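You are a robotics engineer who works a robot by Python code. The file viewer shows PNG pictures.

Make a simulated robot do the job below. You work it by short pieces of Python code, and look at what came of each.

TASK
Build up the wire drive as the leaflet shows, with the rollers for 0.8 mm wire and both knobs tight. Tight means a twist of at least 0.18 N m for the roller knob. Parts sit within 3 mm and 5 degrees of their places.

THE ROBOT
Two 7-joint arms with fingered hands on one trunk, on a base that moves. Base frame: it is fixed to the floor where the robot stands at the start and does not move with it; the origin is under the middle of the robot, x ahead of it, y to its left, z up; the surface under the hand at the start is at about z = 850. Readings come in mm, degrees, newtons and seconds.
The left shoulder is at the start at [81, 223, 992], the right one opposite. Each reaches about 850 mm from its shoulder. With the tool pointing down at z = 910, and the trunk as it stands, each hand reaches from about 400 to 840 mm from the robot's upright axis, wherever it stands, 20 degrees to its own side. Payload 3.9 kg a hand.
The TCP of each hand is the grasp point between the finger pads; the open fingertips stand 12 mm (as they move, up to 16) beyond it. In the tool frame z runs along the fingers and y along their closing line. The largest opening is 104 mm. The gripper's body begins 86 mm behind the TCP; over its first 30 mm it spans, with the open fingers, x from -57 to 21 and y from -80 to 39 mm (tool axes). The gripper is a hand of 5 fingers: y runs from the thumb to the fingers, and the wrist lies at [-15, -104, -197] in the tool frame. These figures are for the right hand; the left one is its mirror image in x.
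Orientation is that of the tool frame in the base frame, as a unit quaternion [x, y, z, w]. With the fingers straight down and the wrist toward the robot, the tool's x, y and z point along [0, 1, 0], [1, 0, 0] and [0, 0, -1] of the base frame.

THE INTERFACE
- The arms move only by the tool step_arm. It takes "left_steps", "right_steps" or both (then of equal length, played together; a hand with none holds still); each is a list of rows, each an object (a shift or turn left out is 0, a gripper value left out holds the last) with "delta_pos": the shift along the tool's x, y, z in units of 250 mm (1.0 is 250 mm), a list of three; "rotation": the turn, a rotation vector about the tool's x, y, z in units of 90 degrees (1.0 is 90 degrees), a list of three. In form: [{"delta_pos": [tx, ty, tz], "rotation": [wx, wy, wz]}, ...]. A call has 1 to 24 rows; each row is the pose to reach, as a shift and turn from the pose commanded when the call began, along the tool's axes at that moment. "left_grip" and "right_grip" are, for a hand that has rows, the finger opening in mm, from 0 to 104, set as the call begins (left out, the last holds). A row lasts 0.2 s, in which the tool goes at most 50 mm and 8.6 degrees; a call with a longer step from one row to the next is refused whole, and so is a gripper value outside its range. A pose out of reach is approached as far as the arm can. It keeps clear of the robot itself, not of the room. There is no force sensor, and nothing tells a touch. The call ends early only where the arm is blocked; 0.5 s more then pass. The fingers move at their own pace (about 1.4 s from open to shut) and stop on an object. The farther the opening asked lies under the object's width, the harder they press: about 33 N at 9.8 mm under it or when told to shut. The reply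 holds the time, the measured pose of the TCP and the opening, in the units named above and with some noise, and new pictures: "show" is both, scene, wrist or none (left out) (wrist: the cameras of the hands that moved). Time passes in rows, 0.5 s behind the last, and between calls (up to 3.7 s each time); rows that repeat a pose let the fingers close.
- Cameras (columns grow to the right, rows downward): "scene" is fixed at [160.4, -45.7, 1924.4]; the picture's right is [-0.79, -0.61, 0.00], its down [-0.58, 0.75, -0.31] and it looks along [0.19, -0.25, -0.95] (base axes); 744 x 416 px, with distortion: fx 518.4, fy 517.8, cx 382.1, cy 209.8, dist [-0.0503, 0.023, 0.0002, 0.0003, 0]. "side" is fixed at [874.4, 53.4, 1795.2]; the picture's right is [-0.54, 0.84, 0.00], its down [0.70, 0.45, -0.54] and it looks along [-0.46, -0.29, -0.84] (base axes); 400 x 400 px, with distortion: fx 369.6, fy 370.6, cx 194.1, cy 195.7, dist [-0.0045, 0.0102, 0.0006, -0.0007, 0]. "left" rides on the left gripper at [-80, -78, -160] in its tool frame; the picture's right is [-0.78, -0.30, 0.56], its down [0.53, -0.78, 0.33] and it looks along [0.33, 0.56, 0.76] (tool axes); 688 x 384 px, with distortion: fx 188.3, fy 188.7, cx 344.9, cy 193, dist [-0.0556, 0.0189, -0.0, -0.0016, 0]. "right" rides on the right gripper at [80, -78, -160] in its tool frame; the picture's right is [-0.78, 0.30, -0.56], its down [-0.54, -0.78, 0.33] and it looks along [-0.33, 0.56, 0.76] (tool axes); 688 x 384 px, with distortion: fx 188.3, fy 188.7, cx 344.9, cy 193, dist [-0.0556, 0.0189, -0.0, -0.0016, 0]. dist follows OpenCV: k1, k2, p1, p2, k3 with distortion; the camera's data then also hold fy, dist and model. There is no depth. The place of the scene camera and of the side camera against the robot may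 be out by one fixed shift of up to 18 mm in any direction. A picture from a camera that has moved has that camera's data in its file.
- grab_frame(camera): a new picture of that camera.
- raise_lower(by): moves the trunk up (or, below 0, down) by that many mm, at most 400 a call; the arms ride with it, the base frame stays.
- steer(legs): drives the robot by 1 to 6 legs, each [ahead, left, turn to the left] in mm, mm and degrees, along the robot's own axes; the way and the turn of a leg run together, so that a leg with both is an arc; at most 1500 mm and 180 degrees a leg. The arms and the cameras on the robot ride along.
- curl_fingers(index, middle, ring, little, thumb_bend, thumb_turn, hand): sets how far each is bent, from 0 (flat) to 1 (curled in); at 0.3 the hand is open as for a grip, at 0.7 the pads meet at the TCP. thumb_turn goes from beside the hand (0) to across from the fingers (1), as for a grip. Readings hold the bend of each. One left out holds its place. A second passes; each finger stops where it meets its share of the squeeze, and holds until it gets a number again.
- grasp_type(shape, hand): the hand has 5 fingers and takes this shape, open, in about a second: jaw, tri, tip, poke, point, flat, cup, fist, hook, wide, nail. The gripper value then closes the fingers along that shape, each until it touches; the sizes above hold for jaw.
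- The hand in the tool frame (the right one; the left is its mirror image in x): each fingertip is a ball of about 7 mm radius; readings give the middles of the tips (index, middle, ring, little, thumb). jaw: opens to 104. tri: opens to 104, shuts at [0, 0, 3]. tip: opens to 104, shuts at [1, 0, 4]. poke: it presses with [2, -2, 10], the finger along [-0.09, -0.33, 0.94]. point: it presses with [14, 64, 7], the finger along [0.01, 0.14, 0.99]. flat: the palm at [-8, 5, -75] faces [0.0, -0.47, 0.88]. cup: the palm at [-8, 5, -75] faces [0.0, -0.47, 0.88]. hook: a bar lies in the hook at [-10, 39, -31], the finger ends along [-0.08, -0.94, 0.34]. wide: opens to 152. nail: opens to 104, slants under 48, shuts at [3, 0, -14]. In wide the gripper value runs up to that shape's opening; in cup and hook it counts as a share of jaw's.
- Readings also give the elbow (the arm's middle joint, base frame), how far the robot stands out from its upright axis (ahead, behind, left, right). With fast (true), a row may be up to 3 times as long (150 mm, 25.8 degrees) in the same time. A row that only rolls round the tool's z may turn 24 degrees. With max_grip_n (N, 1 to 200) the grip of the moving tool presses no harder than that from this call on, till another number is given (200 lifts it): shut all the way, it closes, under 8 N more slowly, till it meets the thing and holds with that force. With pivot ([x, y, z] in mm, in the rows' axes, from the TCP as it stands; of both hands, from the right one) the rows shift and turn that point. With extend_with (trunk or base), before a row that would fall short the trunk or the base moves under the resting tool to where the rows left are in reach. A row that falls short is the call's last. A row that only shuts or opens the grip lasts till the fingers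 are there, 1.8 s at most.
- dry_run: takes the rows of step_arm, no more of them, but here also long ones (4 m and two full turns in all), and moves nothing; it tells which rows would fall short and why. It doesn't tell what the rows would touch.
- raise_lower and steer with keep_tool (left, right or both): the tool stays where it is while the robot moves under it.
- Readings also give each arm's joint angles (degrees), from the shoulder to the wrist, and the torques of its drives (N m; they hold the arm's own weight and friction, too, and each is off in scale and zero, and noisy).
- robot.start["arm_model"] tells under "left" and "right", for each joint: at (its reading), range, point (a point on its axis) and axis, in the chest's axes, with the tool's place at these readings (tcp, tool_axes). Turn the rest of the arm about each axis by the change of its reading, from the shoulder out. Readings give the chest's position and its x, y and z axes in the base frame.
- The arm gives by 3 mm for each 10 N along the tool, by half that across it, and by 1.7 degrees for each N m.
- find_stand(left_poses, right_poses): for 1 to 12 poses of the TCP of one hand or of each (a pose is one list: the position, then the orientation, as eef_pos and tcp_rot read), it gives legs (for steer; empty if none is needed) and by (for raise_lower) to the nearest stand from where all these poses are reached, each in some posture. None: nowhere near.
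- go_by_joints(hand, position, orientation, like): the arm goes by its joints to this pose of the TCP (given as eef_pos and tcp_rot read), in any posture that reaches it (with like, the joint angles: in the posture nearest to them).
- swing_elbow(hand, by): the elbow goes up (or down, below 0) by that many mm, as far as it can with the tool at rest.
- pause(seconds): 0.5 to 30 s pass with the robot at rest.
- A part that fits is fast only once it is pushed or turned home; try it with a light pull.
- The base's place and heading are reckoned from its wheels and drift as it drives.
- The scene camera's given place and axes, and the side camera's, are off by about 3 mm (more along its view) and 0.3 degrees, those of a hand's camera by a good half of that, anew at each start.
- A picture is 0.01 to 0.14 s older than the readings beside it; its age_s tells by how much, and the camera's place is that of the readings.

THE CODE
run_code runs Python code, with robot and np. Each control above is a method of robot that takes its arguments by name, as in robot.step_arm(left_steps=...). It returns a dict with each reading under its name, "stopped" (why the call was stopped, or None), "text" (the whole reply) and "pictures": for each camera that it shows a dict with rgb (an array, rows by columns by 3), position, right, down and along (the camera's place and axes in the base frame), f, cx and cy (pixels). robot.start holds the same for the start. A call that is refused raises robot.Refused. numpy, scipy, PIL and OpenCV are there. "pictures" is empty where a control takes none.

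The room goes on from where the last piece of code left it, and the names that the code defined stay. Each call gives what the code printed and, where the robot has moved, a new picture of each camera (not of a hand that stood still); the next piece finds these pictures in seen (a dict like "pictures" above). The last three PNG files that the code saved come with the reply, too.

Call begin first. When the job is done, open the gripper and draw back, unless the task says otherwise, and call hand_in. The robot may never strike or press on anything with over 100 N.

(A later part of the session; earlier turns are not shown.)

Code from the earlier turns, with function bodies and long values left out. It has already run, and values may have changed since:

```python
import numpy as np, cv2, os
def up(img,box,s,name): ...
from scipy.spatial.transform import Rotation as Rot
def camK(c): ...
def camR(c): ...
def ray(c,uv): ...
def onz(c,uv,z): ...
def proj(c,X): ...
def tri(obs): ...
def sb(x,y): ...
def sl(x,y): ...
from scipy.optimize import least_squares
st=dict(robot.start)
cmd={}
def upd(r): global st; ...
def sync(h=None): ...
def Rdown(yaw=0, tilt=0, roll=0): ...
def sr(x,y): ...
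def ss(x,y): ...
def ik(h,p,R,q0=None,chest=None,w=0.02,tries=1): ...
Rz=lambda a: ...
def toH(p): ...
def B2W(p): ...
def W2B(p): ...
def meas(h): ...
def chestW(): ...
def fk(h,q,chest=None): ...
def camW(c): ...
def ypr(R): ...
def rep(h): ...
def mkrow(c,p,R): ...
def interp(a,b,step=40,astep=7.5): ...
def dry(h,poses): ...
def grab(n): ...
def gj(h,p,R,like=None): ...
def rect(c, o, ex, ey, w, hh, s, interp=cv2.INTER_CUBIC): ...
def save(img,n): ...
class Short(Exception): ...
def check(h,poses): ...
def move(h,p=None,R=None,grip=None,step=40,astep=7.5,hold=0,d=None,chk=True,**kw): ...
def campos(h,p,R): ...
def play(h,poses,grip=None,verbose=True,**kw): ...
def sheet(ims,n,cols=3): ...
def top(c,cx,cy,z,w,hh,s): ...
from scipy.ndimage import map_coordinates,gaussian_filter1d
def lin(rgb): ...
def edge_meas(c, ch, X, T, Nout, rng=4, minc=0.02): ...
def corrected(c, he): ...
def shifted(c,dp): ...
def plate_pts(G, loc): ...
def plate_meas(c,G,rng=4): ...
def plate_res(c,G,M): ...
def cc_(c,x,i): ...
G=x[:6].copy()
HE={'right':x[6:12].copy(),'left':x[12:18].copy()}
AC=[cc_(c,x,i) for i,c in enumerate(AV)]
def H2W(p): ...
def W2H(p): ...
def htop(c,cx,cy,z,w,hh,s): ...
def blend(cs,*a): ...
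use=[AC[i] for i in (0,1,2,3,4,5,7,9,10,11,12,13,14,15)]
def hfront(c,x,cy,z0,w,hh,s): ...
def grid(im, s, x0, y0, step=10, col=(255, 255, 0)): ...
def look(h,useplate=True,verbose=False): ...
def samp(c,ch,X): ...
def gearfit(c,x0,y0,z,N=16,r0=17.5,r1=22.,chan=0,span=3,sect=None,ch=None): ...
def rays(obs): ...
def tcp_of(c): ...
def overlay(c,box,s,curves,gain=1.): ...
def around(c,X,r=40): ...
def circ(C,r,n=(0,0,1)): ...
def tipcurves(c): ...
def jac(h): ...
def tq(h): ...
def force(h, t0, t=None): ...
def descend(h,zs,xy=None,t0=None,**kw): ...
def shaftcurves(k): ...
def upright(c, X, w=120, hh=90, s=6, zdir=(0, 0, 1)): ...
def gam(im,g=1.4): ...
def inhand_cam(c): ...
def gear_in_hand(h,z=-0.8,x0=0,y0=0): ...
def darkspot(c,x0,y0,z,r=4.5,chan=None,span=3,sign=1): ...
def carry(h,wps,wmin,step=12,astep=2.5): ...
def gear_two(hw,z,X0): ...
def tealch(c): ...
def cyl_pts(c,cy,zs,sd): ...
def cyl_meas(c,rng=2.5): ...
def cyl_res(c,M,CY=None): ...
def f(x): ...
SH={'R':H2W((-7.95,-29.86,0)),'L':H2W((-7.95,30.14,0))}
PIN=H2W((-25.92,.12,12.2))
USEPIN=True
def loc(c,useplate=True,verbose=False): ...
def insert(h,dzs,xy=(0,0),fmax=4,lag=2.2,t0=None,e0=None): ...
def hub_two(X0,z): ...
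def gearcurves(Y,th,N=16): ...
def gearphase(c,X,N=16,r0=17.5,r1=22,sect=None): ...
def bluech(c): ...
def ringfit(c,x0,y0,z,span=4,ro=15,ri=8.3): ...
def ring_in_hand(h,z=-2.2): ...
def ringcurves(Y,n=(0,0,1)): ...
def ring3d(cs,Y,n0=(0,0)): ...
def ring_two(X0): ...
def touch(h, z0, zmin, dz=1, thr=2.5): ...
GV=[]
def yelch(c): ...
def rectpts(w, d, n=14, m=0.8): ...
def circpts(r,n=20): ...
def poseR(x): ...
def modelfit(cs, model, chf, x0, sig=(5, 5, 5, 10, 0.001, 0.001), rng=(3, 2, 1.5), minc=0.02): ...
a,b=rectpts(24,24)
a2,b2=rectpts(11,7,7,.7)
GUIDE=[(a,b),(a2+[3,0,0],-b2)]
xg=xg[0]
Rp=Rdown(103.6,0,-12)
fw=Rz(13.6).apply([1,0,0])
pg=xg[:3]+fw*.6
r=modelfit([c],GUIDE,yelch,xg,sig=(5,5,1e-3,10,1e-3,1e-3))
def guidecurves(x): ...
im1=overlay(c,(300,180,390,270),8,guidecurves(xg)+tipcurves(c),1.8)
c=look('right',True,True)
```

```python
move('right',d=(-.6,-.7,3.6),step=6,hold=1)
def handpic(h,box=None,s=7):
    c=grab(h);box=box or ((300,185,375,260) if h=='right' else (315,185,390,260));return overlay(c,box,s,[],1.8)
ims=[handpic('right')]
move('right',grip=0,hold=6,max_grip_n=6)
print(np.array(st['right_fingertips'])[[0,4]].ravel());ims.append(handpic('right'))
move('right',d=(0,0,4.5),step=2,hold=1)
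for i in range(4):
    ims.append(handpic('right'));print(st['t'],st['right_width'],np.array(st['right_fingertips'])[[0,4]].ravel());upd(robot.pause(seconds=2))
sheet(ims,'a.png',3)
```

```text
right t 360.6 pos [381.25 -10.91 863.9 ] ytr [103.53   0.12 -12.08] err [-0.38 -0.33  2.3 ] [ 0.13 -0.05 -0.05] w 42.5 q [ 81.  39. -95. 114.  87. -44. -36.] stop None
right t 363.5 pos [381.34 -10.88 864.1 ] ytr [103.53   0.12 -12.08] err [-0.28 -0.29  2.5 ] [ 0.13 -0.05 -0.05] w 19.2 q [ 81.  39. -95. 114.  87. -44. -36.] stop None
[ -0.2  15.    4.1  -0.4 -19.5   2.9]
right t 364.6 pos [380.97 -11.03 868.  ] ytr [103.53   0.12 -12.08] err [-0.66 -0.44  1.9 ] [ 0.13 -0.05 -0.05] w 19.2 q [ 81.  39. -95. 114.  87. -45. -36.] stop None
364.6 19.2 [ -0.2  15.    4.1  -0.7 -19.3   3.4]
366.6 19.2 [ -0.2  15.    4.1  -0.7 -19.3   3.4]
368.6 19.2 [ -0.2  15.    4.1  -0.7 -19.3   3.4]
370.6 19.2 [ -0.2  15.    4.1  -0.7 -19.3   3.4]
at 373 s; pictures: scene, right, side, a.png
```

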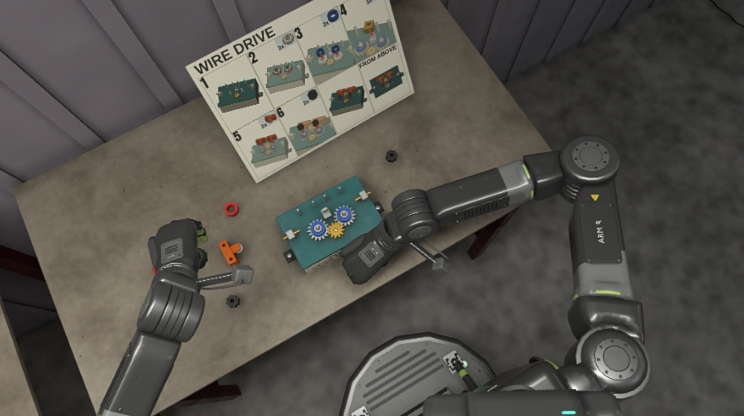

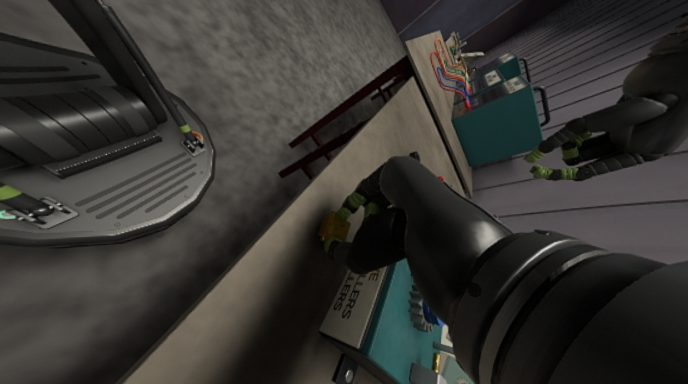

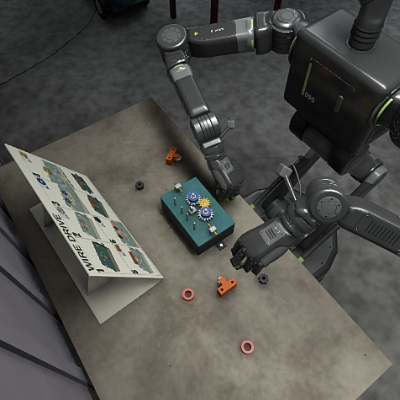

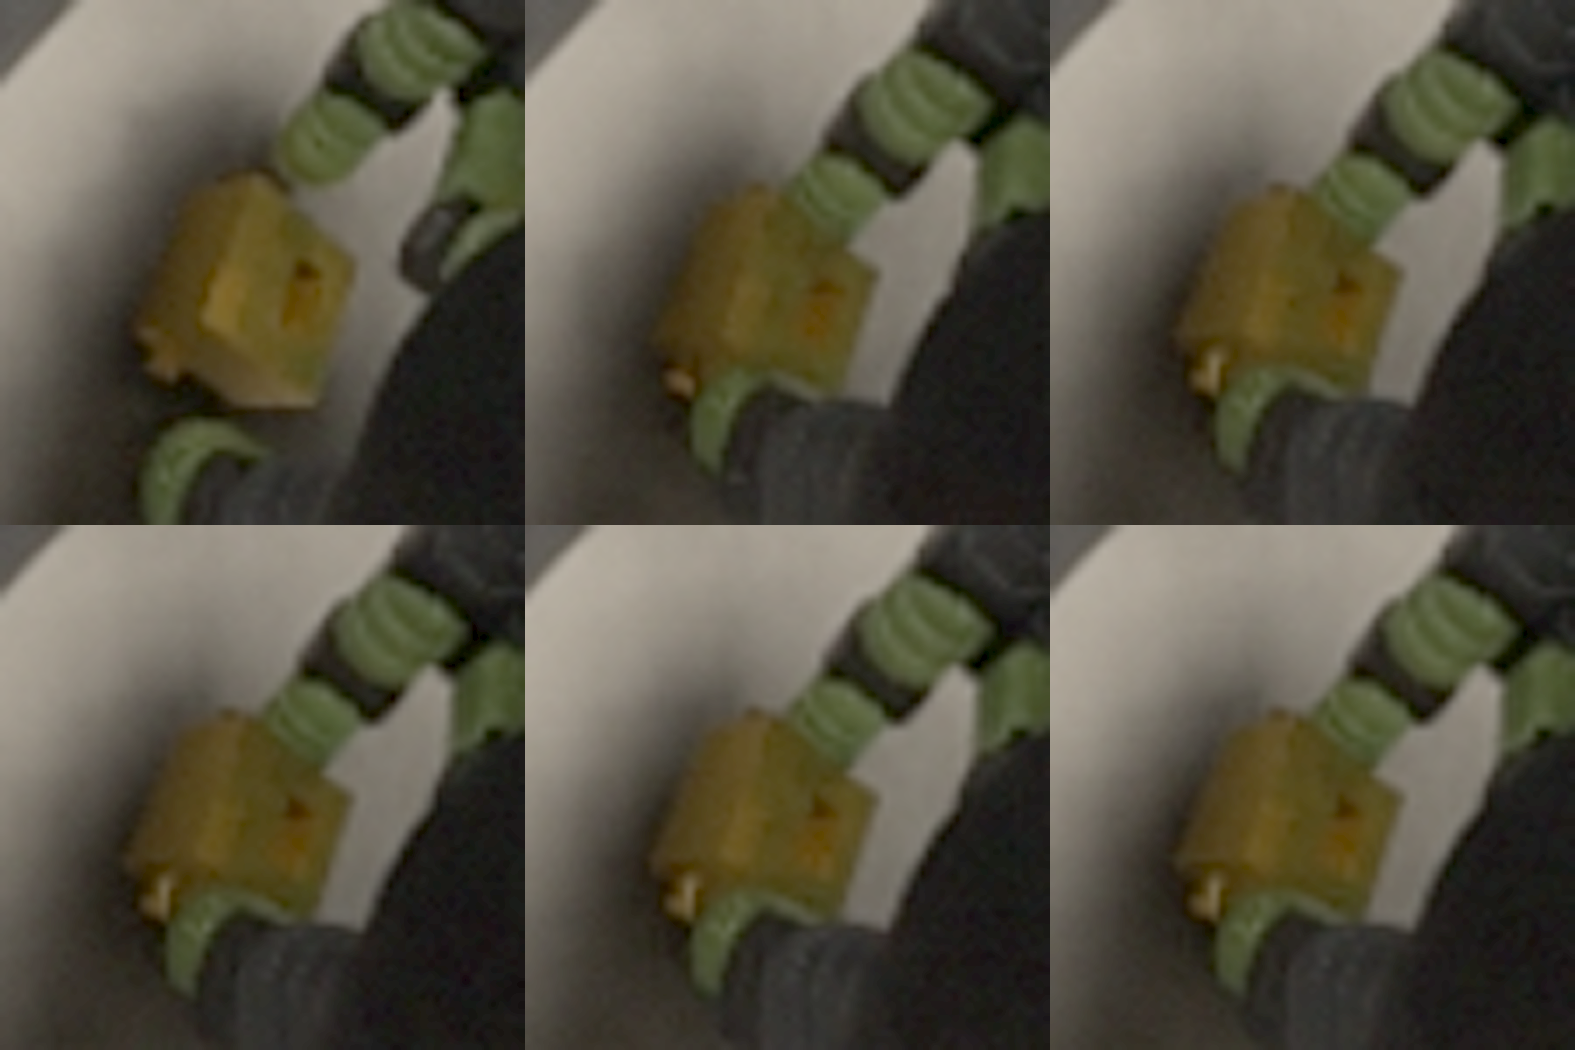

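```python
Rg=Rdown(90.5,0,-12)
carry('right',[((381,-10.6,966),cmd['right'][1])],15,step=8)
carry('right',[(H2W((17.5,2.3,57.8)),Rg)],15,step=10)
move('left',(570,150,1000),Rdown(-25,30))
move('left',(580,115,990),Rdown(-30,35),hold=1)
move('right',d=(0,0,-12),step=4,hold=1)
cs=[look('right',True,True),look('left',True,True)]
x0=np.r_[H2W((16,.14,W2H(cmd['right'][0])[2]+3)),G[3],0,0];print(W2H(x0[:3]))
def tenoncurves():
    q=lambda z:H2W(np.array([[22,5.14,z],[22,-4.86,z],[16,-4.86,z],[16,5.14,z],[22,5.14,z]]))
    return [(q(29),(255,255,0)),(q(12.4),(255,255,0))]
sheet([overlay(c,around(c,x0[:3]-[0,0,12],r),s,tenoncurves()+guidecurves(x0),1.6) for c,r,s in zip(cs,(32,40),(12.5,10))],'a.png',2)
```

```text
right t 375.7 pos [380.37 -10.62 967.4 ] ytr [103.53   0.12 -12.08] err [-0.63 -0.02  1.4 ] [ 0.13 -0.05 -0.05] w 18.7 q [ 91.  40. -88. 117.  98. -54. -33.] stop None
right t 378.7 pos [506.47   6.07 968.8 ] ytr [ 90.48   0.3  -11.86] err [-1.47  1.44  2.8 ] [0.29 0.14 0.05] w 16.8 q [ 92.  30. -88.  92.  99. -54. -35.] stop None
left t 380.1 pos [ 570.39  150.64 1002.2 ] ytr [-24.78  30.41   0.01] err [0.39 0.64 2.2 ] [-0.16 -0.37  0.22] w 10.8 q [  69.   53.  -68.  113. -146.   43. -132.] stop None
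left t 381.1 pos [579.8  115.59 992.1 ] ytr [-30.1   35.31   0.03] err [-0.2   0.59  2.1 ] [-0.13 -0.29 -0.1 ] w 10.8 q [  66.   49.  -68.  110. -151.   35. -132.] stop None
right t 382.0 pos [507.98   3.45 956.  ] ytr [ 90.48   0.3  -11.86] err [ 0.03 -1.19  2.  ] [0.29 0.14 0.05] w 17.0 q [ 90.  30. -88.  92.  98. -53. -36.] stop None
loc right (78, 0, False) [ 0.01 -1.11 -1.05 -0.05  0.02  0.01] sd [0.7  0.37 0.33] med 0.07 pinion None
loc left (43, 36, True) [ 0.06 -0.91 -0.21  0.25 -0.01  0.  ] sd [0.25 0.29 0.34] med 0.1 pinion 0.3
[16.    0.14 48.8 ]
at 382 s; pictures: scene, right, left, side, a.png
```

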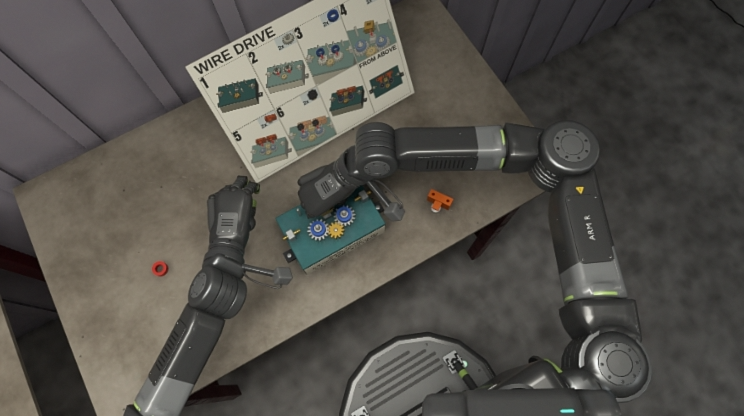

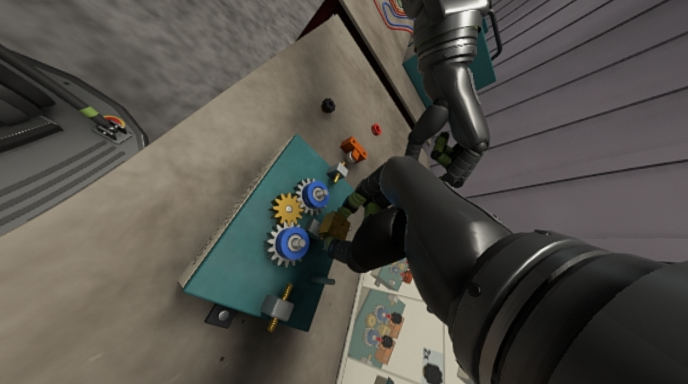

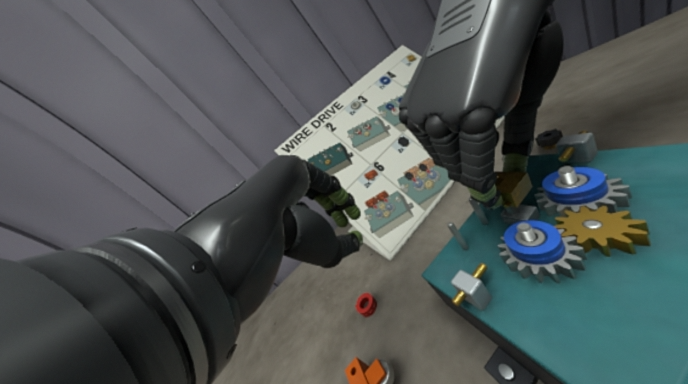

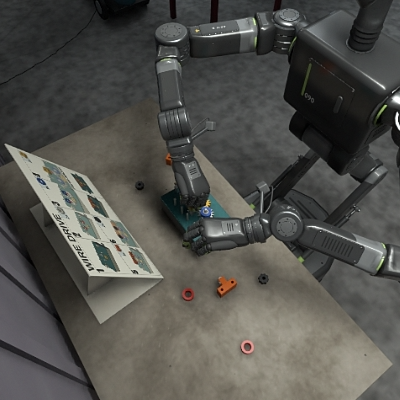

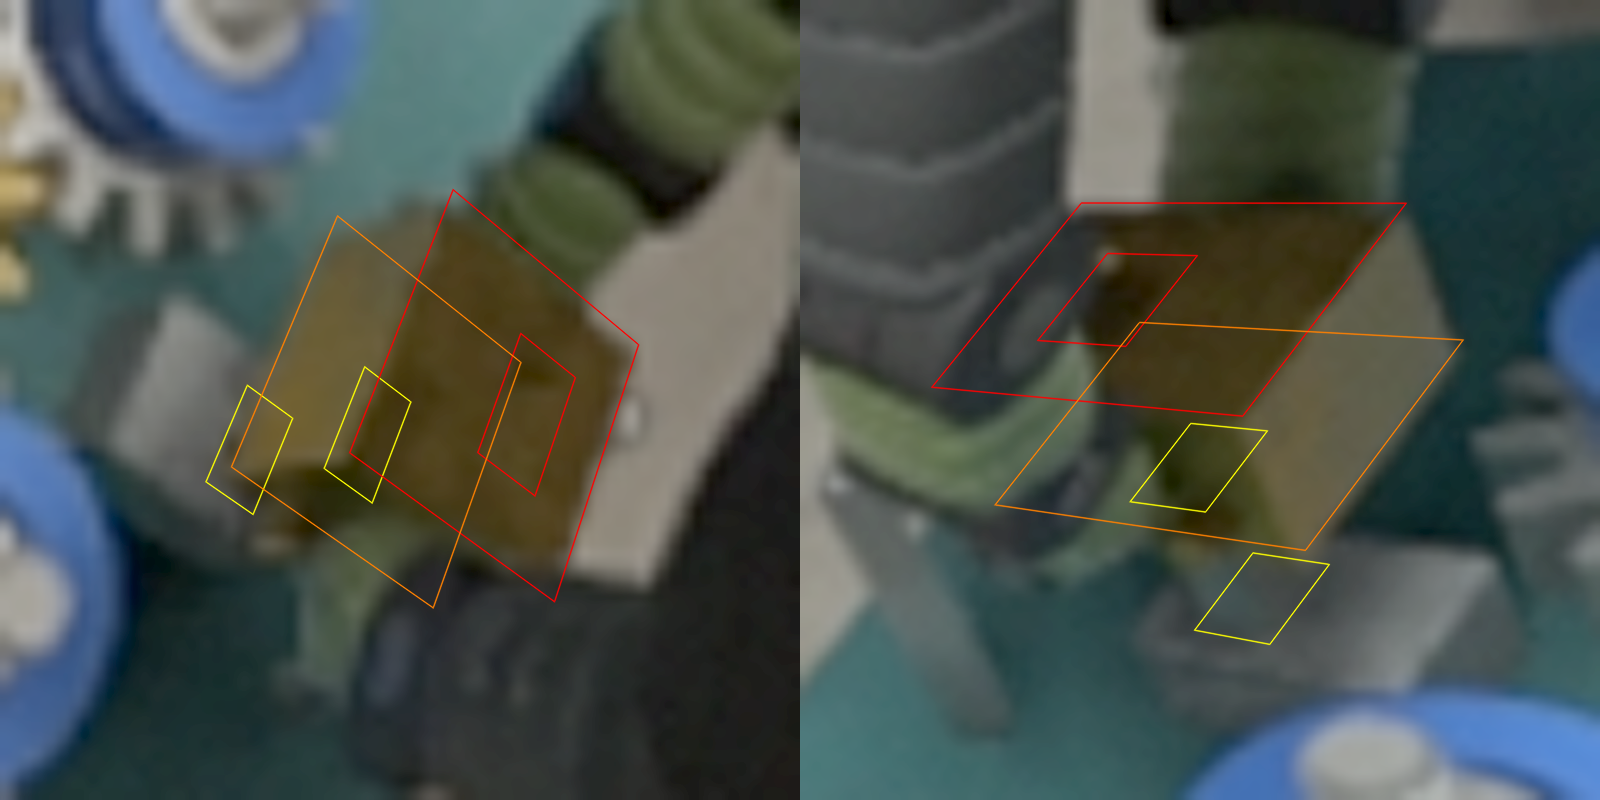

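```python
ob={'L':[],'R':[]}
for c in GV[::2]+[loc(grab('left'))]:
    for k in'LR':
        try:
            r=ringfit(c,*SH[k][:2],G[2]+24,span=1);ob[k].append((c,r[0]));print(k,W2H(r[0]),r[1:])
        except Exception as e:print(e)
for k in 'LR':print(k,W2H(rays(ob[k])[0]),rays(ob[k])[1])
def grabavg(h,n=4):
    c=grab(h);ims=[c['rgb'].astype(np.float32)]
    for i in range(n-1):ims.append(robot.grab_frame(camera=h)['pictures'][h]['rgb'].astype(np.float32))
    c['rgbf']=np.mean(ims,0);c['rgb']=np.round(c['rgbf']).astype(np.uint8);return c
def coledge(c,X,T,rng,minc=.03):
    im=np.log(c.get('rgbf',c['rgb']).astype(np.float32)+12)
    uv=proj(c,X);t=proj(c,X+T*.5)-uv;t/=np.linalg.norm(t,axis=1)[:,None];n=np.c_[-t[:,1],t[:,0]]
    s=np.arange(-rng-1,rng+1.01,.25);g2=0
    Mx=np.array([[.33,.33,.33],[1.2,-1.2,0],[.4,.4,-.8]])
    for k in range(3):
        ch=im@Mx[k];prof=0
        for o in(-1,0,1):
            pp=uv[:,None]+n[:,None]*s[None,:,None]+t[:,None]*o;prof=prof+map_coordinates(ch,[pp[...,1],pp[...,0]],order=1,mode='nearest')/3
        g2=g2+(gaussian_filter1d(prof,2,axis=1,order=1)*4)**2
    g=np.sqrt(g2);g[:,:4]=-1;g[:,-4:]=-1
    i=g.argmax(1).clip(1,len(s)-2);a=np.arange(len(i));y0,y1,y2=g[a,i-1],g[a,i],g[a,i+1];den=y0-2*y1+y2
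    off=s[i]+.25*np.where(den<-1e-9,.5*(y0-y2)/np.minimum(den,-1e-9),0)
    return uv+n*off[:,None],n,(y1>minc)&(y0>-1)&(y2>-1)
def segfit(cs,segs,x0,sig,rng=(3,2,1.5),npt=10):
    # segs[i]: for camera i a list of (A,B) in the part's frame
    x0=np.array(x0,float);x=x0.copy();sig=np.array(sig,float)
    for rg in rng:
        R=poseR(x);ms=[]
        for c,sg in zip(cs,segs):
            u=np.linspace(.12,.88,npt)[:,None];Pm=np.vstack([np.array(A)+(np.array(B)-np.array(A))*u for A,B in sg]);T=np.vstack([np.tile((np.array(B)-A)/np.linalg.norm(np.array(B)-A),(npt,1)) for A,B in sg])
            uv,nn,ok=coledge(c,R.apply(Pm)+x[:3],R.apply(T),rg);ms.append((c,Pm[ok],uv[ok],nn[ok]))
        def f(p):
            R=poseR(p);return np.concatenate([((proj(c,R.apply(Pm*[1+p[6],1+p[6],1+p[7]])+p[:3])-uv)*nn).sum(1)/.35 for c,Pm,uv,nn in ms]+[(p[:6]-x0)/sig,p[6:]/[.02,.03]])
        s=least_squares(f,np.r_[x,0,0],loss='cauchy');x=s.x[:6]
    sd=np.sqrt(np.diag(np.linalg.inv(s.jac.T@s.jac)))
    print('segfit H',W2H(x[:3]),'yaw',round(x[3]-G[3],2),'lean',x[4:],'scale',s.x[6:]*100,'n',[len(m[1]) for m in ms],'med',round(np.median(np.abs(s.fun))*.35,2),'sd',sd[:6])
    return x,ms
def showfit(cs,ms,curves,X,rs=(32,40),n='a.png',g=1.6):
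    ims=[]
    for c,m,r in zip(cs,ms,rs):
        box=around(c,X,r);s=400/r;im=overlay(c,box,s,curves,g)
        if m is not None:
            for u in m[2]:cv2.circle(im,tuple(np.round((u-box[:2]+.5)*s).astype(int).tolist()),2,(0,255,255),-1)
        ims.append(im)
    sheet(ims,n,2)
FL,FR,BL_,BR_=[-12,12,0],[-12,-12,0],[12,12,0],[12,-12,0];dn=lambda p:[p[0],p[1],-14.5]
gs=[[(FL,FR),(FL,BL_),(BL_,BR_),(dn(FL),dn(FR)),(FL,dn(FL)),(FR,dn(FR))],[(FR,BR_),(FL,FR),(FR,dn(FR)),(dn(FL),dn(FR)),(FL,dn(FL))]]
cs=[loc(grabavg('right'),True,True),loc(grabavg('left'),True,True)]
x,ms=segfit(cs,gs,x0,(3,3,3,4,4,2))
showfit(cs,ms,tenoncurves()+guidecurves(x),x[:3]-[0,0,12])
```

```text
L [-8.31 29.84 24.  ] (array([0.12, 0.19]), 98, np.float64(0.1509014141181933))
R [ -8.21 -29.5   24.  ] (array([0.18, 0.09]), 97, np.float64(0.19427653571385))
L [-8.75 29.9  24.  ] (array([0.03, 0.1 ]), 93, np.float64(0.09840990082613853))
R [ -8.36 -29.49  24.  ] (array([0.11, 0.15]), 96, np.float64(0.1797687503016679))
L [-8.61 29.98 24.  ] (array([-0.01,  0.16]), 91, np.float64(0.2890274039325106))
R [ -8.62 -28.96  24.  ] (array([-0.07,  0.12]), 87, np.float64(0.32087550581300245))
L [-8.59 29.9  24.04] [0.21 0.17 0.09]
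R [ -8.21 -29.54  23.65] [0.21 0.08 0.22]
loc right (78, 0, False) [ 0.01 -1.08 -1.04 -0.05  0.03 -0.01] sd [0.7  0.37 0.33] med 0.08 pinion None
loc left (43, 32, True) [-0.06 -0.82 -0.13  0.25 -0.01  0.01] sd [0.25 0.29 0.34] med 0.14 pinion 0.3
segfit H [16.93 -0.33 47.51] yaw -1.25 lean [0.08 1.11] scale [-0.2   8.98] n [60, 50] med 0.16 sd [0.13 0.15 0.17 0.34 0.53 0.75]
at 382 s; pictures: a.png
```

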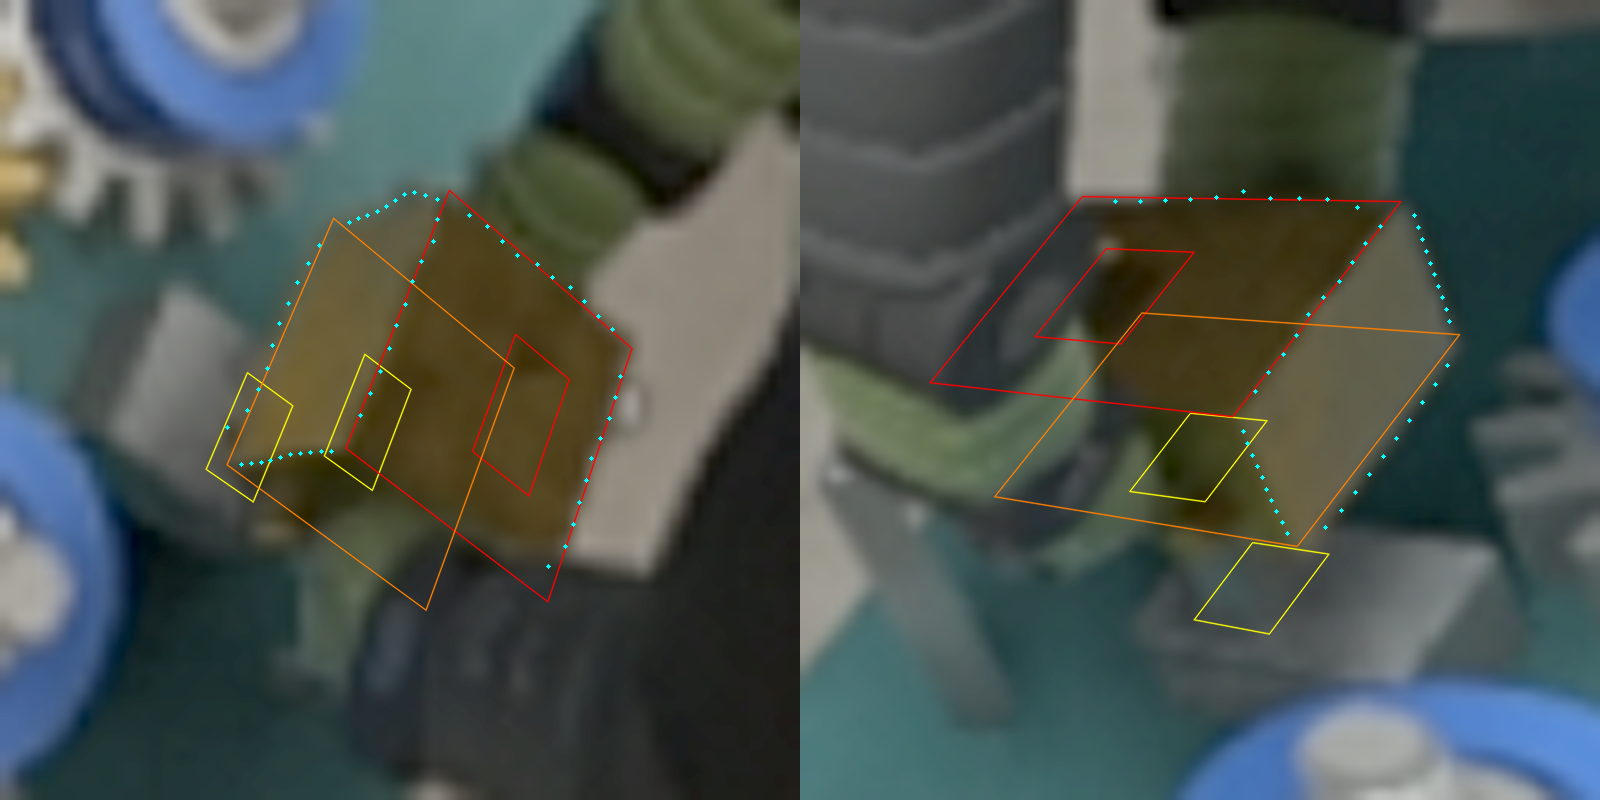

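```python
RINGS=[H2W((-8.55,29.9,23.9)),H2W((-8.3,-29.45,23.9))];RINGON=[True,True]
def loc(c,useplate=True,verbose=False):
    c0=corrected(c,HE[c['hand']]);d=np.zeros(6);n=(0,0,0);pts=[];pth=None
    if useplate:
        for it in range(3):
            cc=shifted(c0,d)
            M=plate_meas(cc,G,3.5 if it==0 else 1.75);Mc=cyl_meas(cc,3.5 if it==0 else 2)
            if it==0:
                u=proj(cc,PIN)
                if USEPIN and 25<u[0]<663 and 20<u[1]<364:
                    im=lin(c['rgb']);X,th,q=gearfit(cc,PIN[0],PIN[1],PIN[2],12,12.5,17,span=1.5,ch=np.clip(im[...,0]-.8*im[...,2]+.05,0,1))
                    if q>.6 and np.linalg.norm(X-PIN)<3.5: pts.append((PIN,proj(cc,X)));pth=round(th-G[3],1)
                for Xr,on in zip(RINGS,RINGON):
                    u=proj(cc,Xr)
                    if on and 25<u[0]<663 and 20<u[1]<364:
                        try:
                            X,dr,nn,md=ringfit(cc,*Xr,span=2)
                            if nn>=80 and np.abs(dr).max()<.6 and md<.35 and np.linalg.norm(X-Xr)<4:pts.append((Xr,proj(cc,X)))
                        except Exception:pass
            n=(len(M),len(Mc),len(pts))
            if n[0]+n[1]+12*n[2]<25: d=np.zeros(6);break
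            def f(d):
                cc=shifted(c0,d)
                r=[plate_res(cc,G,M)/.55 if len(M) else [],cyl_res(cc,Mc)/.45,d/[.8,.8,.9,.07,.07,.07]]
                for X,u in pts:r+=[(proj(cc,X)-u)/.45]*8
                return np.concatenate(r)
            s=least_squares(f,d,loss='soft_l1');d=s.x
        if verbose and np.any(d):
            sd=np.sqrt(np.diag(np.linalg.inv(s.jac.T@s.jac)));print('loc',c['hand'],n,d,'sd',sd[:3],'pts',[(proj(shifted(c0,d),X)-u).round(2).tolist() for X,u in pts],'pinion',pth)
    c2=shifted(c0,d);c2['d']=d;c2['n']=n;c2['raw']=c;return c2
dn=lambda p:[p[0],p[1],-15.6]
gs=[[(FL,FR),(FL,BL_),(BL_,BR_),(dn(FL),dn(FR)),(FR,dn(FR))],[(FR,BR_),(FL,FR),(FR,dn(FR)),(dn(FL),dn(FR)),(FL,dn(FL))]]
cs=[loc(c['raw'],True,True) for c in cs]
x,ms=segfit(cs,gs,x,(3,3,3,4,4,2))
print('slot bottom',W2H(poseR(x).apply([3,0,-15.6])+x[:3]))
sheet([grid(blend(use,19,0,z,30,24,20),20,15,31,5) for z in (27,28,29,30)]+[grid(htop(AC[i],19,0,28.5,30,24,20),20,15,31,5) for i in (3,12)],'a.png',2)
```

```text
loc right (78, 0, 3) [ 0.05 -1.32 -1.28  0.01  0.02 -0.02] sd [0.25 0.22 0.21] pts [[0.04, -0.12], [-0.05, 0.1], [-0.08, 0.18]] pinion -0.0
loc left (43, 32, 3) [ 0.18 -0.85 -0.42  0.18 -0.01  0.03] sd [0.22 0.25 0.3 ] pts [[-0.04, -0.09], [0.09, 0.05], [-0.08, -0.29]] pinion 0.0
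segfit H [17.09 -0.37 47.38] yaw -1.27 lean [0.14 1.13] scale [-0.34  0.97] n [50, 50] med 0.15 sd [0.12 0.15 0.16 0.35 0.54 0.73]
slot bottom [20.05 -0.74 31.78]
at 382 s; pictures: a.png
```

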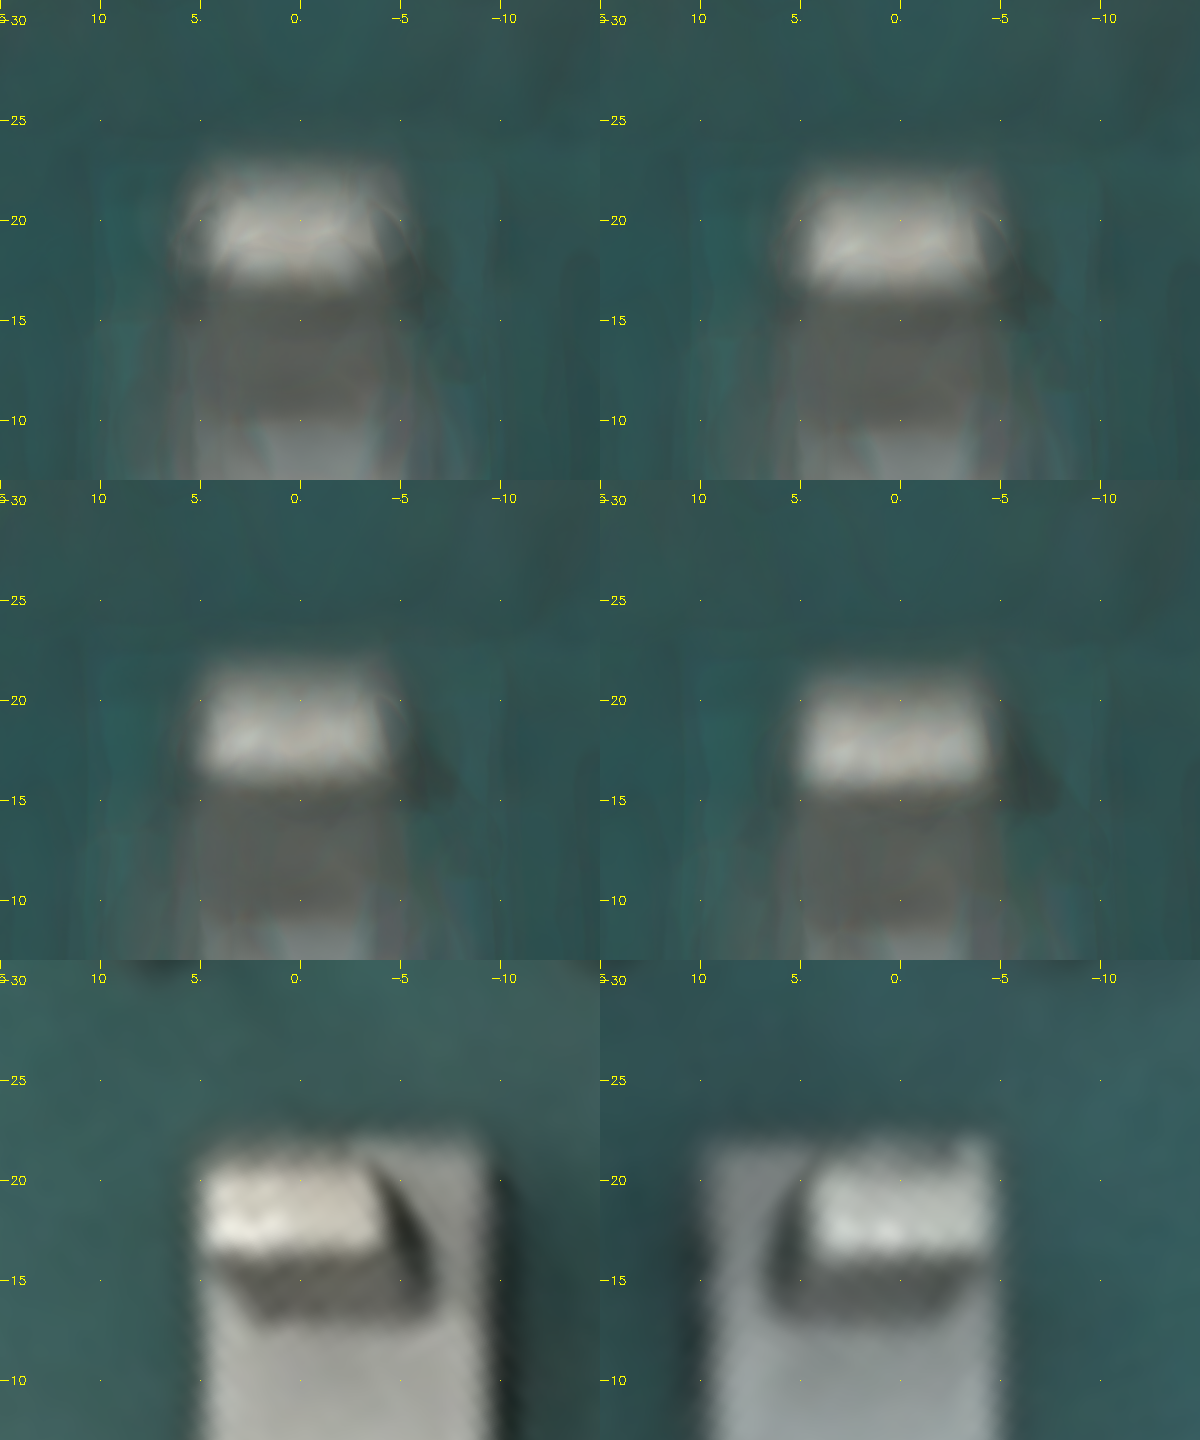

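```python
move('right',R=Rz(1.2)*cmd['right'][1],d=(-1.0,.75,-1.5),step=2,hold=1)
def guide_two(x):
    cs=[loc(grabavg('right',2),True,True),loc(grabavg('left',2),True,True)]
    x,ms=segfit(cs,gs,x,(3,3,3,4,4,2))
    print('slot bottom',W2H(poseR(x).apply([3,0,-15.6])+x[:3]))
    showfit(cs,ms,tenoncurves()+guidecurves(x),x[:3]-[0,0,8]);return x
x=guide_two(x+[-1,.75,-1.5,1.2,0,0])
```

```text
right t 382.5 pos [506.31   5.14 953.6 ] ytr [ 91.52   0.31 -11.85] err [-0.63 -0.24  1.1 ] [ 0.3   0.16 -0.11] w 17.0 q [ 90.  30. -88.  91.  99. -53. -37.] stop None
loc right (76, 0, 3) [-0.91 -0.59 -0.22  0.03  0.04 -0.02] sd [0.29 0.23 0.22] pts [[-0.01, -0.19], [-0.05, 0.12], [-0.05, 0.19]] pinion 0.0
loc left (43, 32, 3) [ 0.1  -0.89 -0.29  0.21 -0.    0.04] sd [0.23 0.26 0.3 ] pts [[0.07, -0.12], [0.07, 0.07], [-0.19, -0.27]] pinion 0.0
segfit H [16.03  0.23 45.91] yaw -0.11 lean [0.5  1.34] scale [-0.33 -0.01] n [48, 50] med 0.14 sd [0.13 0.15 0.16 0.34 0.48 0.76]
slot bottom [18.89 -0.14 30.29]
at 383 s; pictures: scene, side, a.png
```

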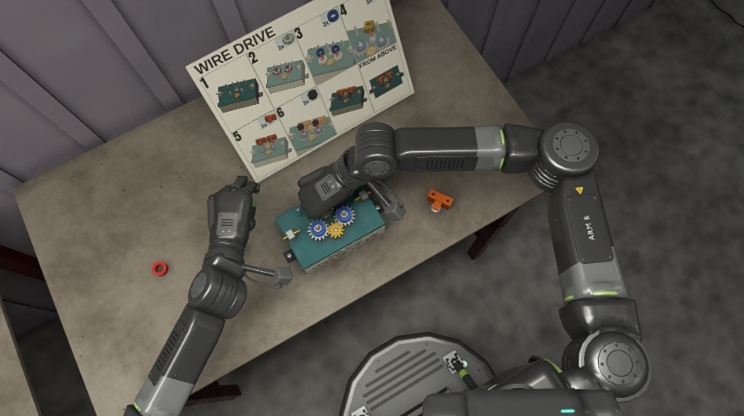

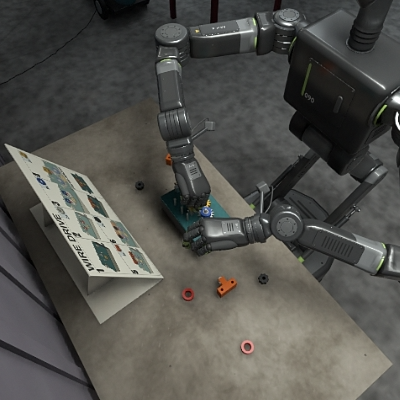

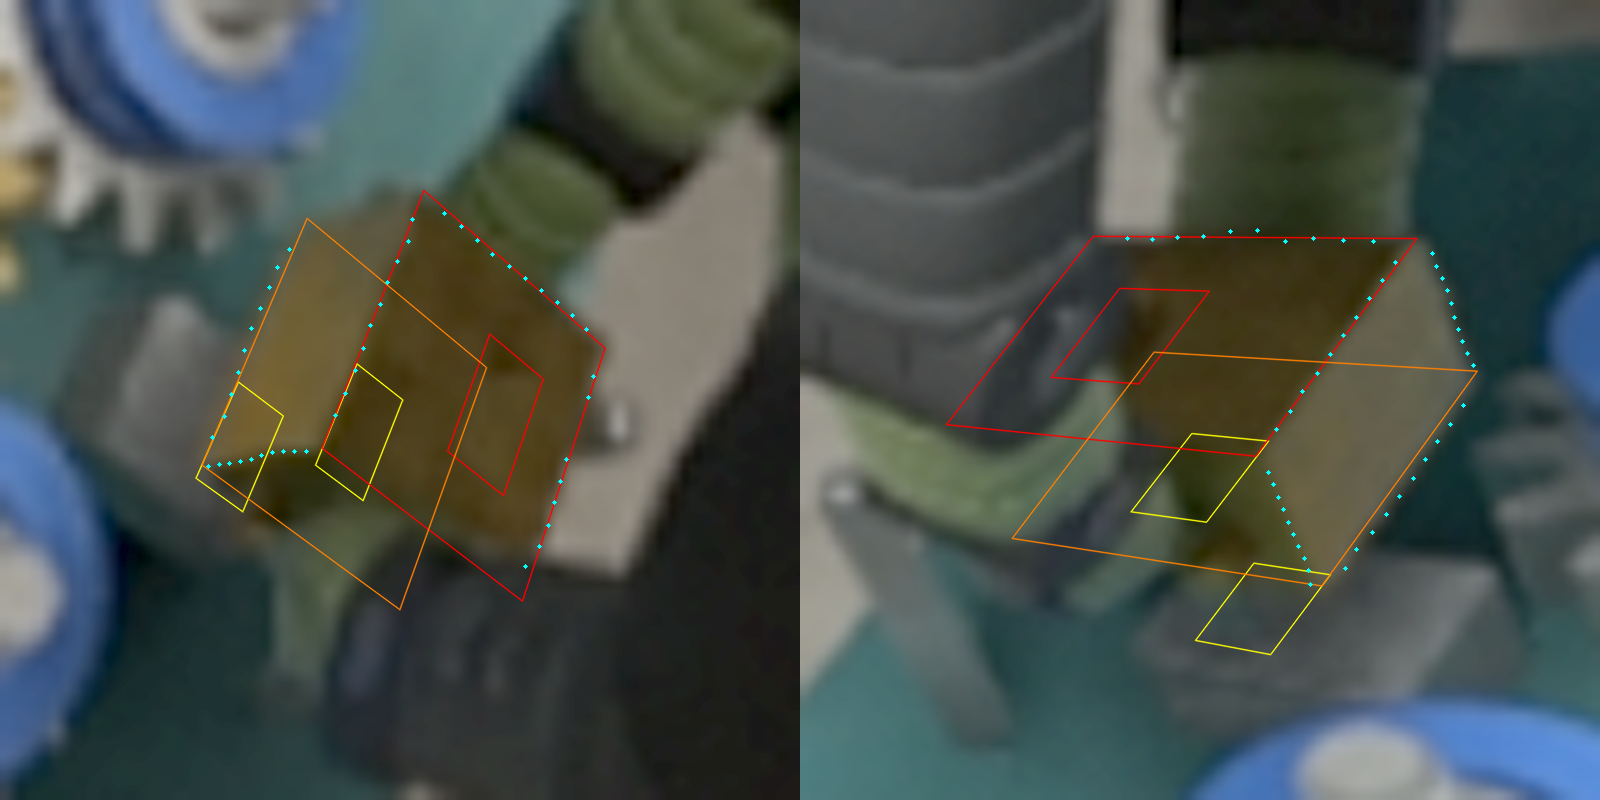

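```python
z0=cmd['right'][0][2]
ok,t0,e0=insert('right',[.5,.5,1,1,1,1.5,1.5],xy=(.1,.1),fmax=2.8)
x=guide_two(x+[0,0,cmd['right'][0][2]-z0,0,0,0])
```

```text
H z 43.8 err [-1.03 -0.14  1.2 ] F [0. 0. 0.] w 17.2
H z 43.3 err [-0.6 -0.4  2.6] F [ 0.31  0.32 -0.47] w 19.6
H z 42.3 err [-0.69 -0.44  2.3 ] F [ 1.21  0.26 -0.8 ] w 19.6
H z 41.3 err [-0.35 -1.81  2.1 ] F [ 0.53  0.53 -0.74] w 19.6
H z 40.3 err [ 0.17 -2.03  2.8 ] F [ 0.41 -0.42  0.2 ] w 19.5
H z 38.8 err [-0.94 -1.94  2.8 ] F [ 0.6   0.05 -0.09] w 19.5
H z 37.3 err [-1.28 -1.11  2.2 ] F [ 0.22  0.73 -0.47] w 19.5
loc right (78, 0, 3) [ 0.2  -0.94 -0.87  0.01 -0.   -0.  ] sd [0.24 0.21 0.2 ] pts [[-0.01, -0.14], [0.03, 0.06], [-0.05, 0.2]] pinion -0.0
loc left (43, 30, 3) [ 0.14 -0.77 -0.3   0.19 -0.    0.04] sd [0.22 0.26 0.3 ] pts [[0.03, -0.13], [0.06, 0.09], [-0.17, -0.28]] pinion 0.0
segfit H [15.63  0.67 39.88] yaw -0.07 lean [1.04 2.89] scale [-0.63  0.74] n [50, 48] med 0.14 sd [0.14 0.16 0.17 0.35 0.65 0.85]
slot bottom [18.34 -0.12 24.25]
at 386 s; pictures: scene, right, side, a.png
```

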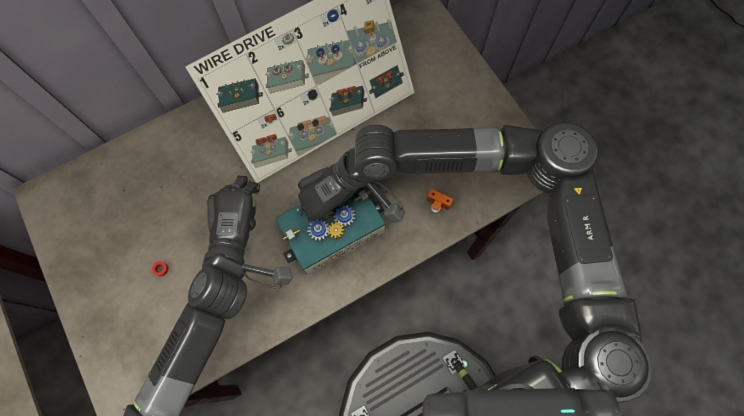

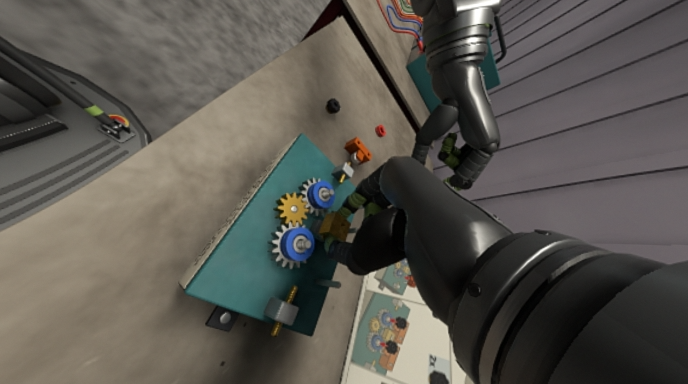

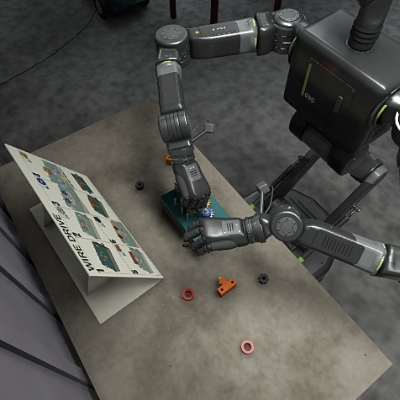

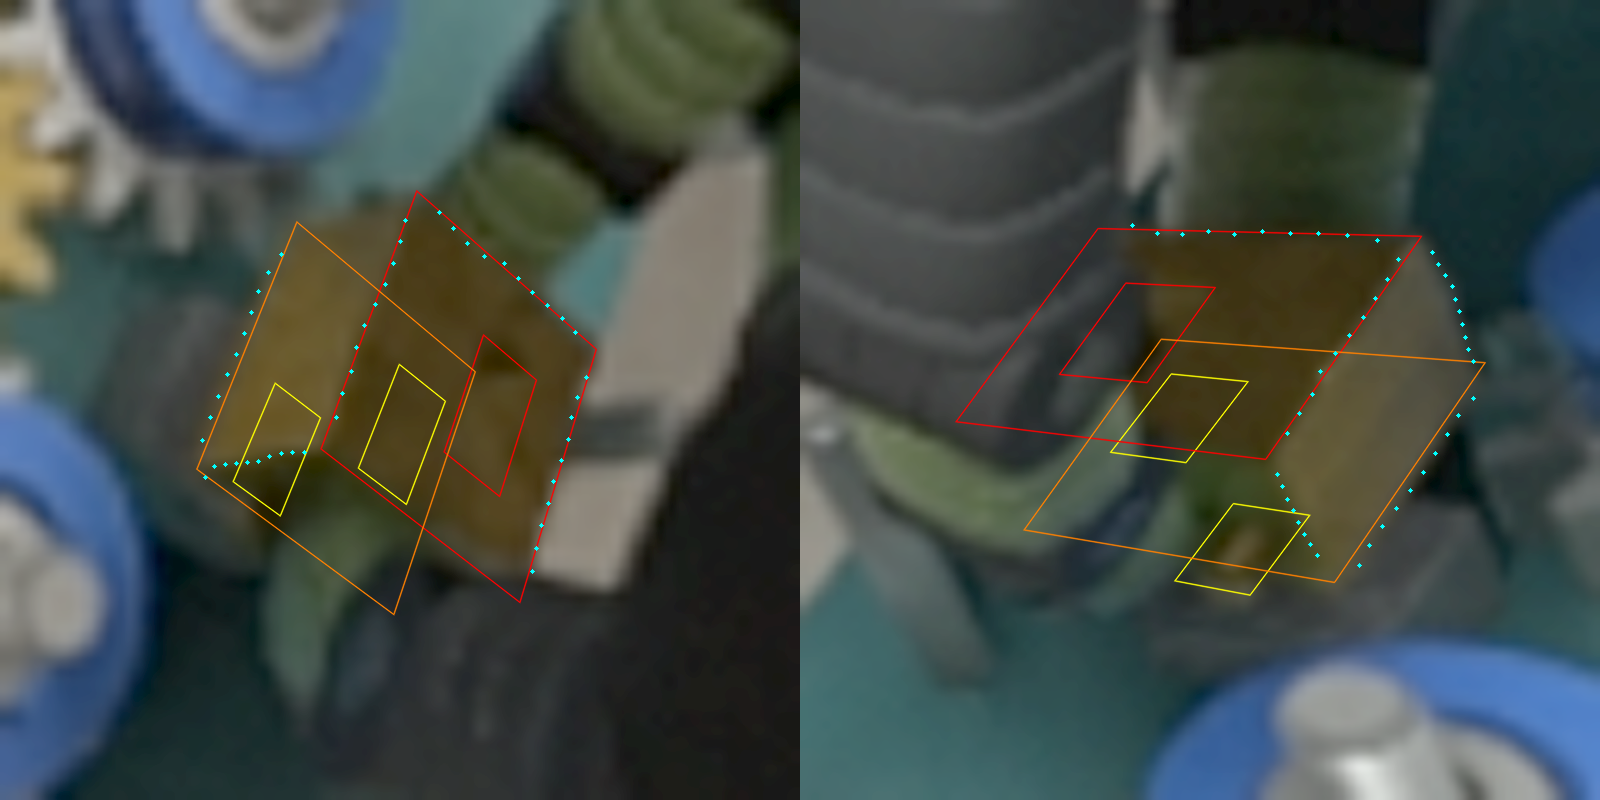

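```python
z0=cmd['right'][0][2]
ok,t0,e0=insert('right',[1.5,1.5,2,2,2,1.5,1,1,1,.7],xy=(.3,-.1),fmax=3)
x=guide_two(x+[0,0,max(-12,cmd['right'][0][2]-z0),0,0,0])
if W2H(x[:3])[2]<30:
    move('right',grip=32,hold=5)
    move('right',d=(0,0,16),step=4)
    move('right',d=(0,-10,45),step=10,hold=1)
    gs_old=gs;gs=[[(FL,FR),(FL,BL_),(BL_,BR_),(FR,BR_),(FR,dn(FR))],[(FR,BR_),(FL,FR),(FL,BL_),(BL_,BR_),(FR,dn(FR)),(FL,dn(FL))]]
    x=guide_two(np.r_[H2W((16,.1,28)),G[3],0,0])
```

```text
H z 35.8 err [-0.75 -1.21  0.7 ] F [0. 0. 0.] w 19.5
H z 34.3 err [-0.08 -0.72  2.4 ] F [-0.59 -0.29  0.54] w 19.5
H z 32.3 err [-0.57 -0.59  2.2 ] F [ 0.88 -0.04 -0.39] w 19.7
H z 30.3 err [-0.16  0.    1.4 ] F [ 0.69  1.51 -0.84] w 19.7
H z 28.3 err [-0.51 -0.46  2.6 ] F [ 0.31  0.44 -0.82] w 19.8
H z 26.8 err [-0.45 -0.87  1.6 ] F [ 2.02  1.67 -1.6 ] w 19.8
H z 25.8 err [ 0.11 -1.18  2.5 ] F [ 1.37  2.   -1.67] w 19.8
H z 24.8 err [-1.22  0.22  3.3 ] F [ 0.12  1.67 -3.39] w 19.9
contact
loc right (85, 0, 3) [-0.08 -1.35 -0.51 -0.   -0.03 -0.02] sd [0.23 0.2  0.19] pts [[-0.07, -0.19], [0.01, 0.01], [-0.07, 0.19]] pinion -0.1
loc left (43, 30, 3) [ 0.22 -0.85 -0.39  0.19 -0.01  0.03] sd [0.22 0.26 0.31] pts [[0.07, -0.14], [0.02, 0.1], [-0.15, -0.26]] pinion -0.0
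segfit H [15.88  0.32 28.85] yaw -0.08 lean [2.15 1.76] scale [-0.57 -0.07] n [48, 48] med 0.16 sd [0.15 0.15 0.18 0.36 0.56 0.82]
slot bottom [18.29 -0.15 13.15]
right t 392.4 pos [508.39   4.81 933.5 ] ytr [ 91.66   0.29 -11.84] err [ 1.05 -0.58  0.5 ] [0.28 0.16 0.02] w 31.8 q [ 88.  30. -89.  91.  98. -51. -38.] stop None
right t 393.6 pos [507.14   5.48 950.9 ] ytr [ 91.64   0.31 -11.97] err [-0.2  0.1  1.9] [0.31 0.04 0.  ] w 31.8 q [ 90.  30. -88.  91.  99. -53. -37.] stop None
right t 395.0 pos [505.49  -5.25 994.6 ] ytr [ 91.64   0.31 -11.97] err [-1.85 -0.63  0.6 ] [0.31 0.04 0.  ] w 31.8 q [ 94.  31. -86.  92. 102. -57. -37.] stop None
loc right (104, 38, 3) [ 0.14 -1.   -1.17 -0.01 -0.02 -0.04] sd [0.29 0.27 0.27] pts [[-0.05, -0.21], [-0.15, 0.05], [-0.02, 0.22]] pinion -0.0
loc left (59, 46, 3) [ 0.07 -0.77 -0.47  0.15 -0.03  0.04] sd [0.22 0.25 0.3 ] pts [[0.08, -0.08], [0.04, 0.06], [-0.17, -0.23]] pinion 0.0
segfit H [15.56  0.18 28.94] yaw 0.35 lean [-2.27  1.02] scale [0.27 0.  ] n [43, 59] med 0.22 sd [0.11 0.12 0.15 0.36 0.63 0.68]
slot bottom [19.17 -0.08 13.47]
at 395 s; pictures: scene, right, side, a.png
```

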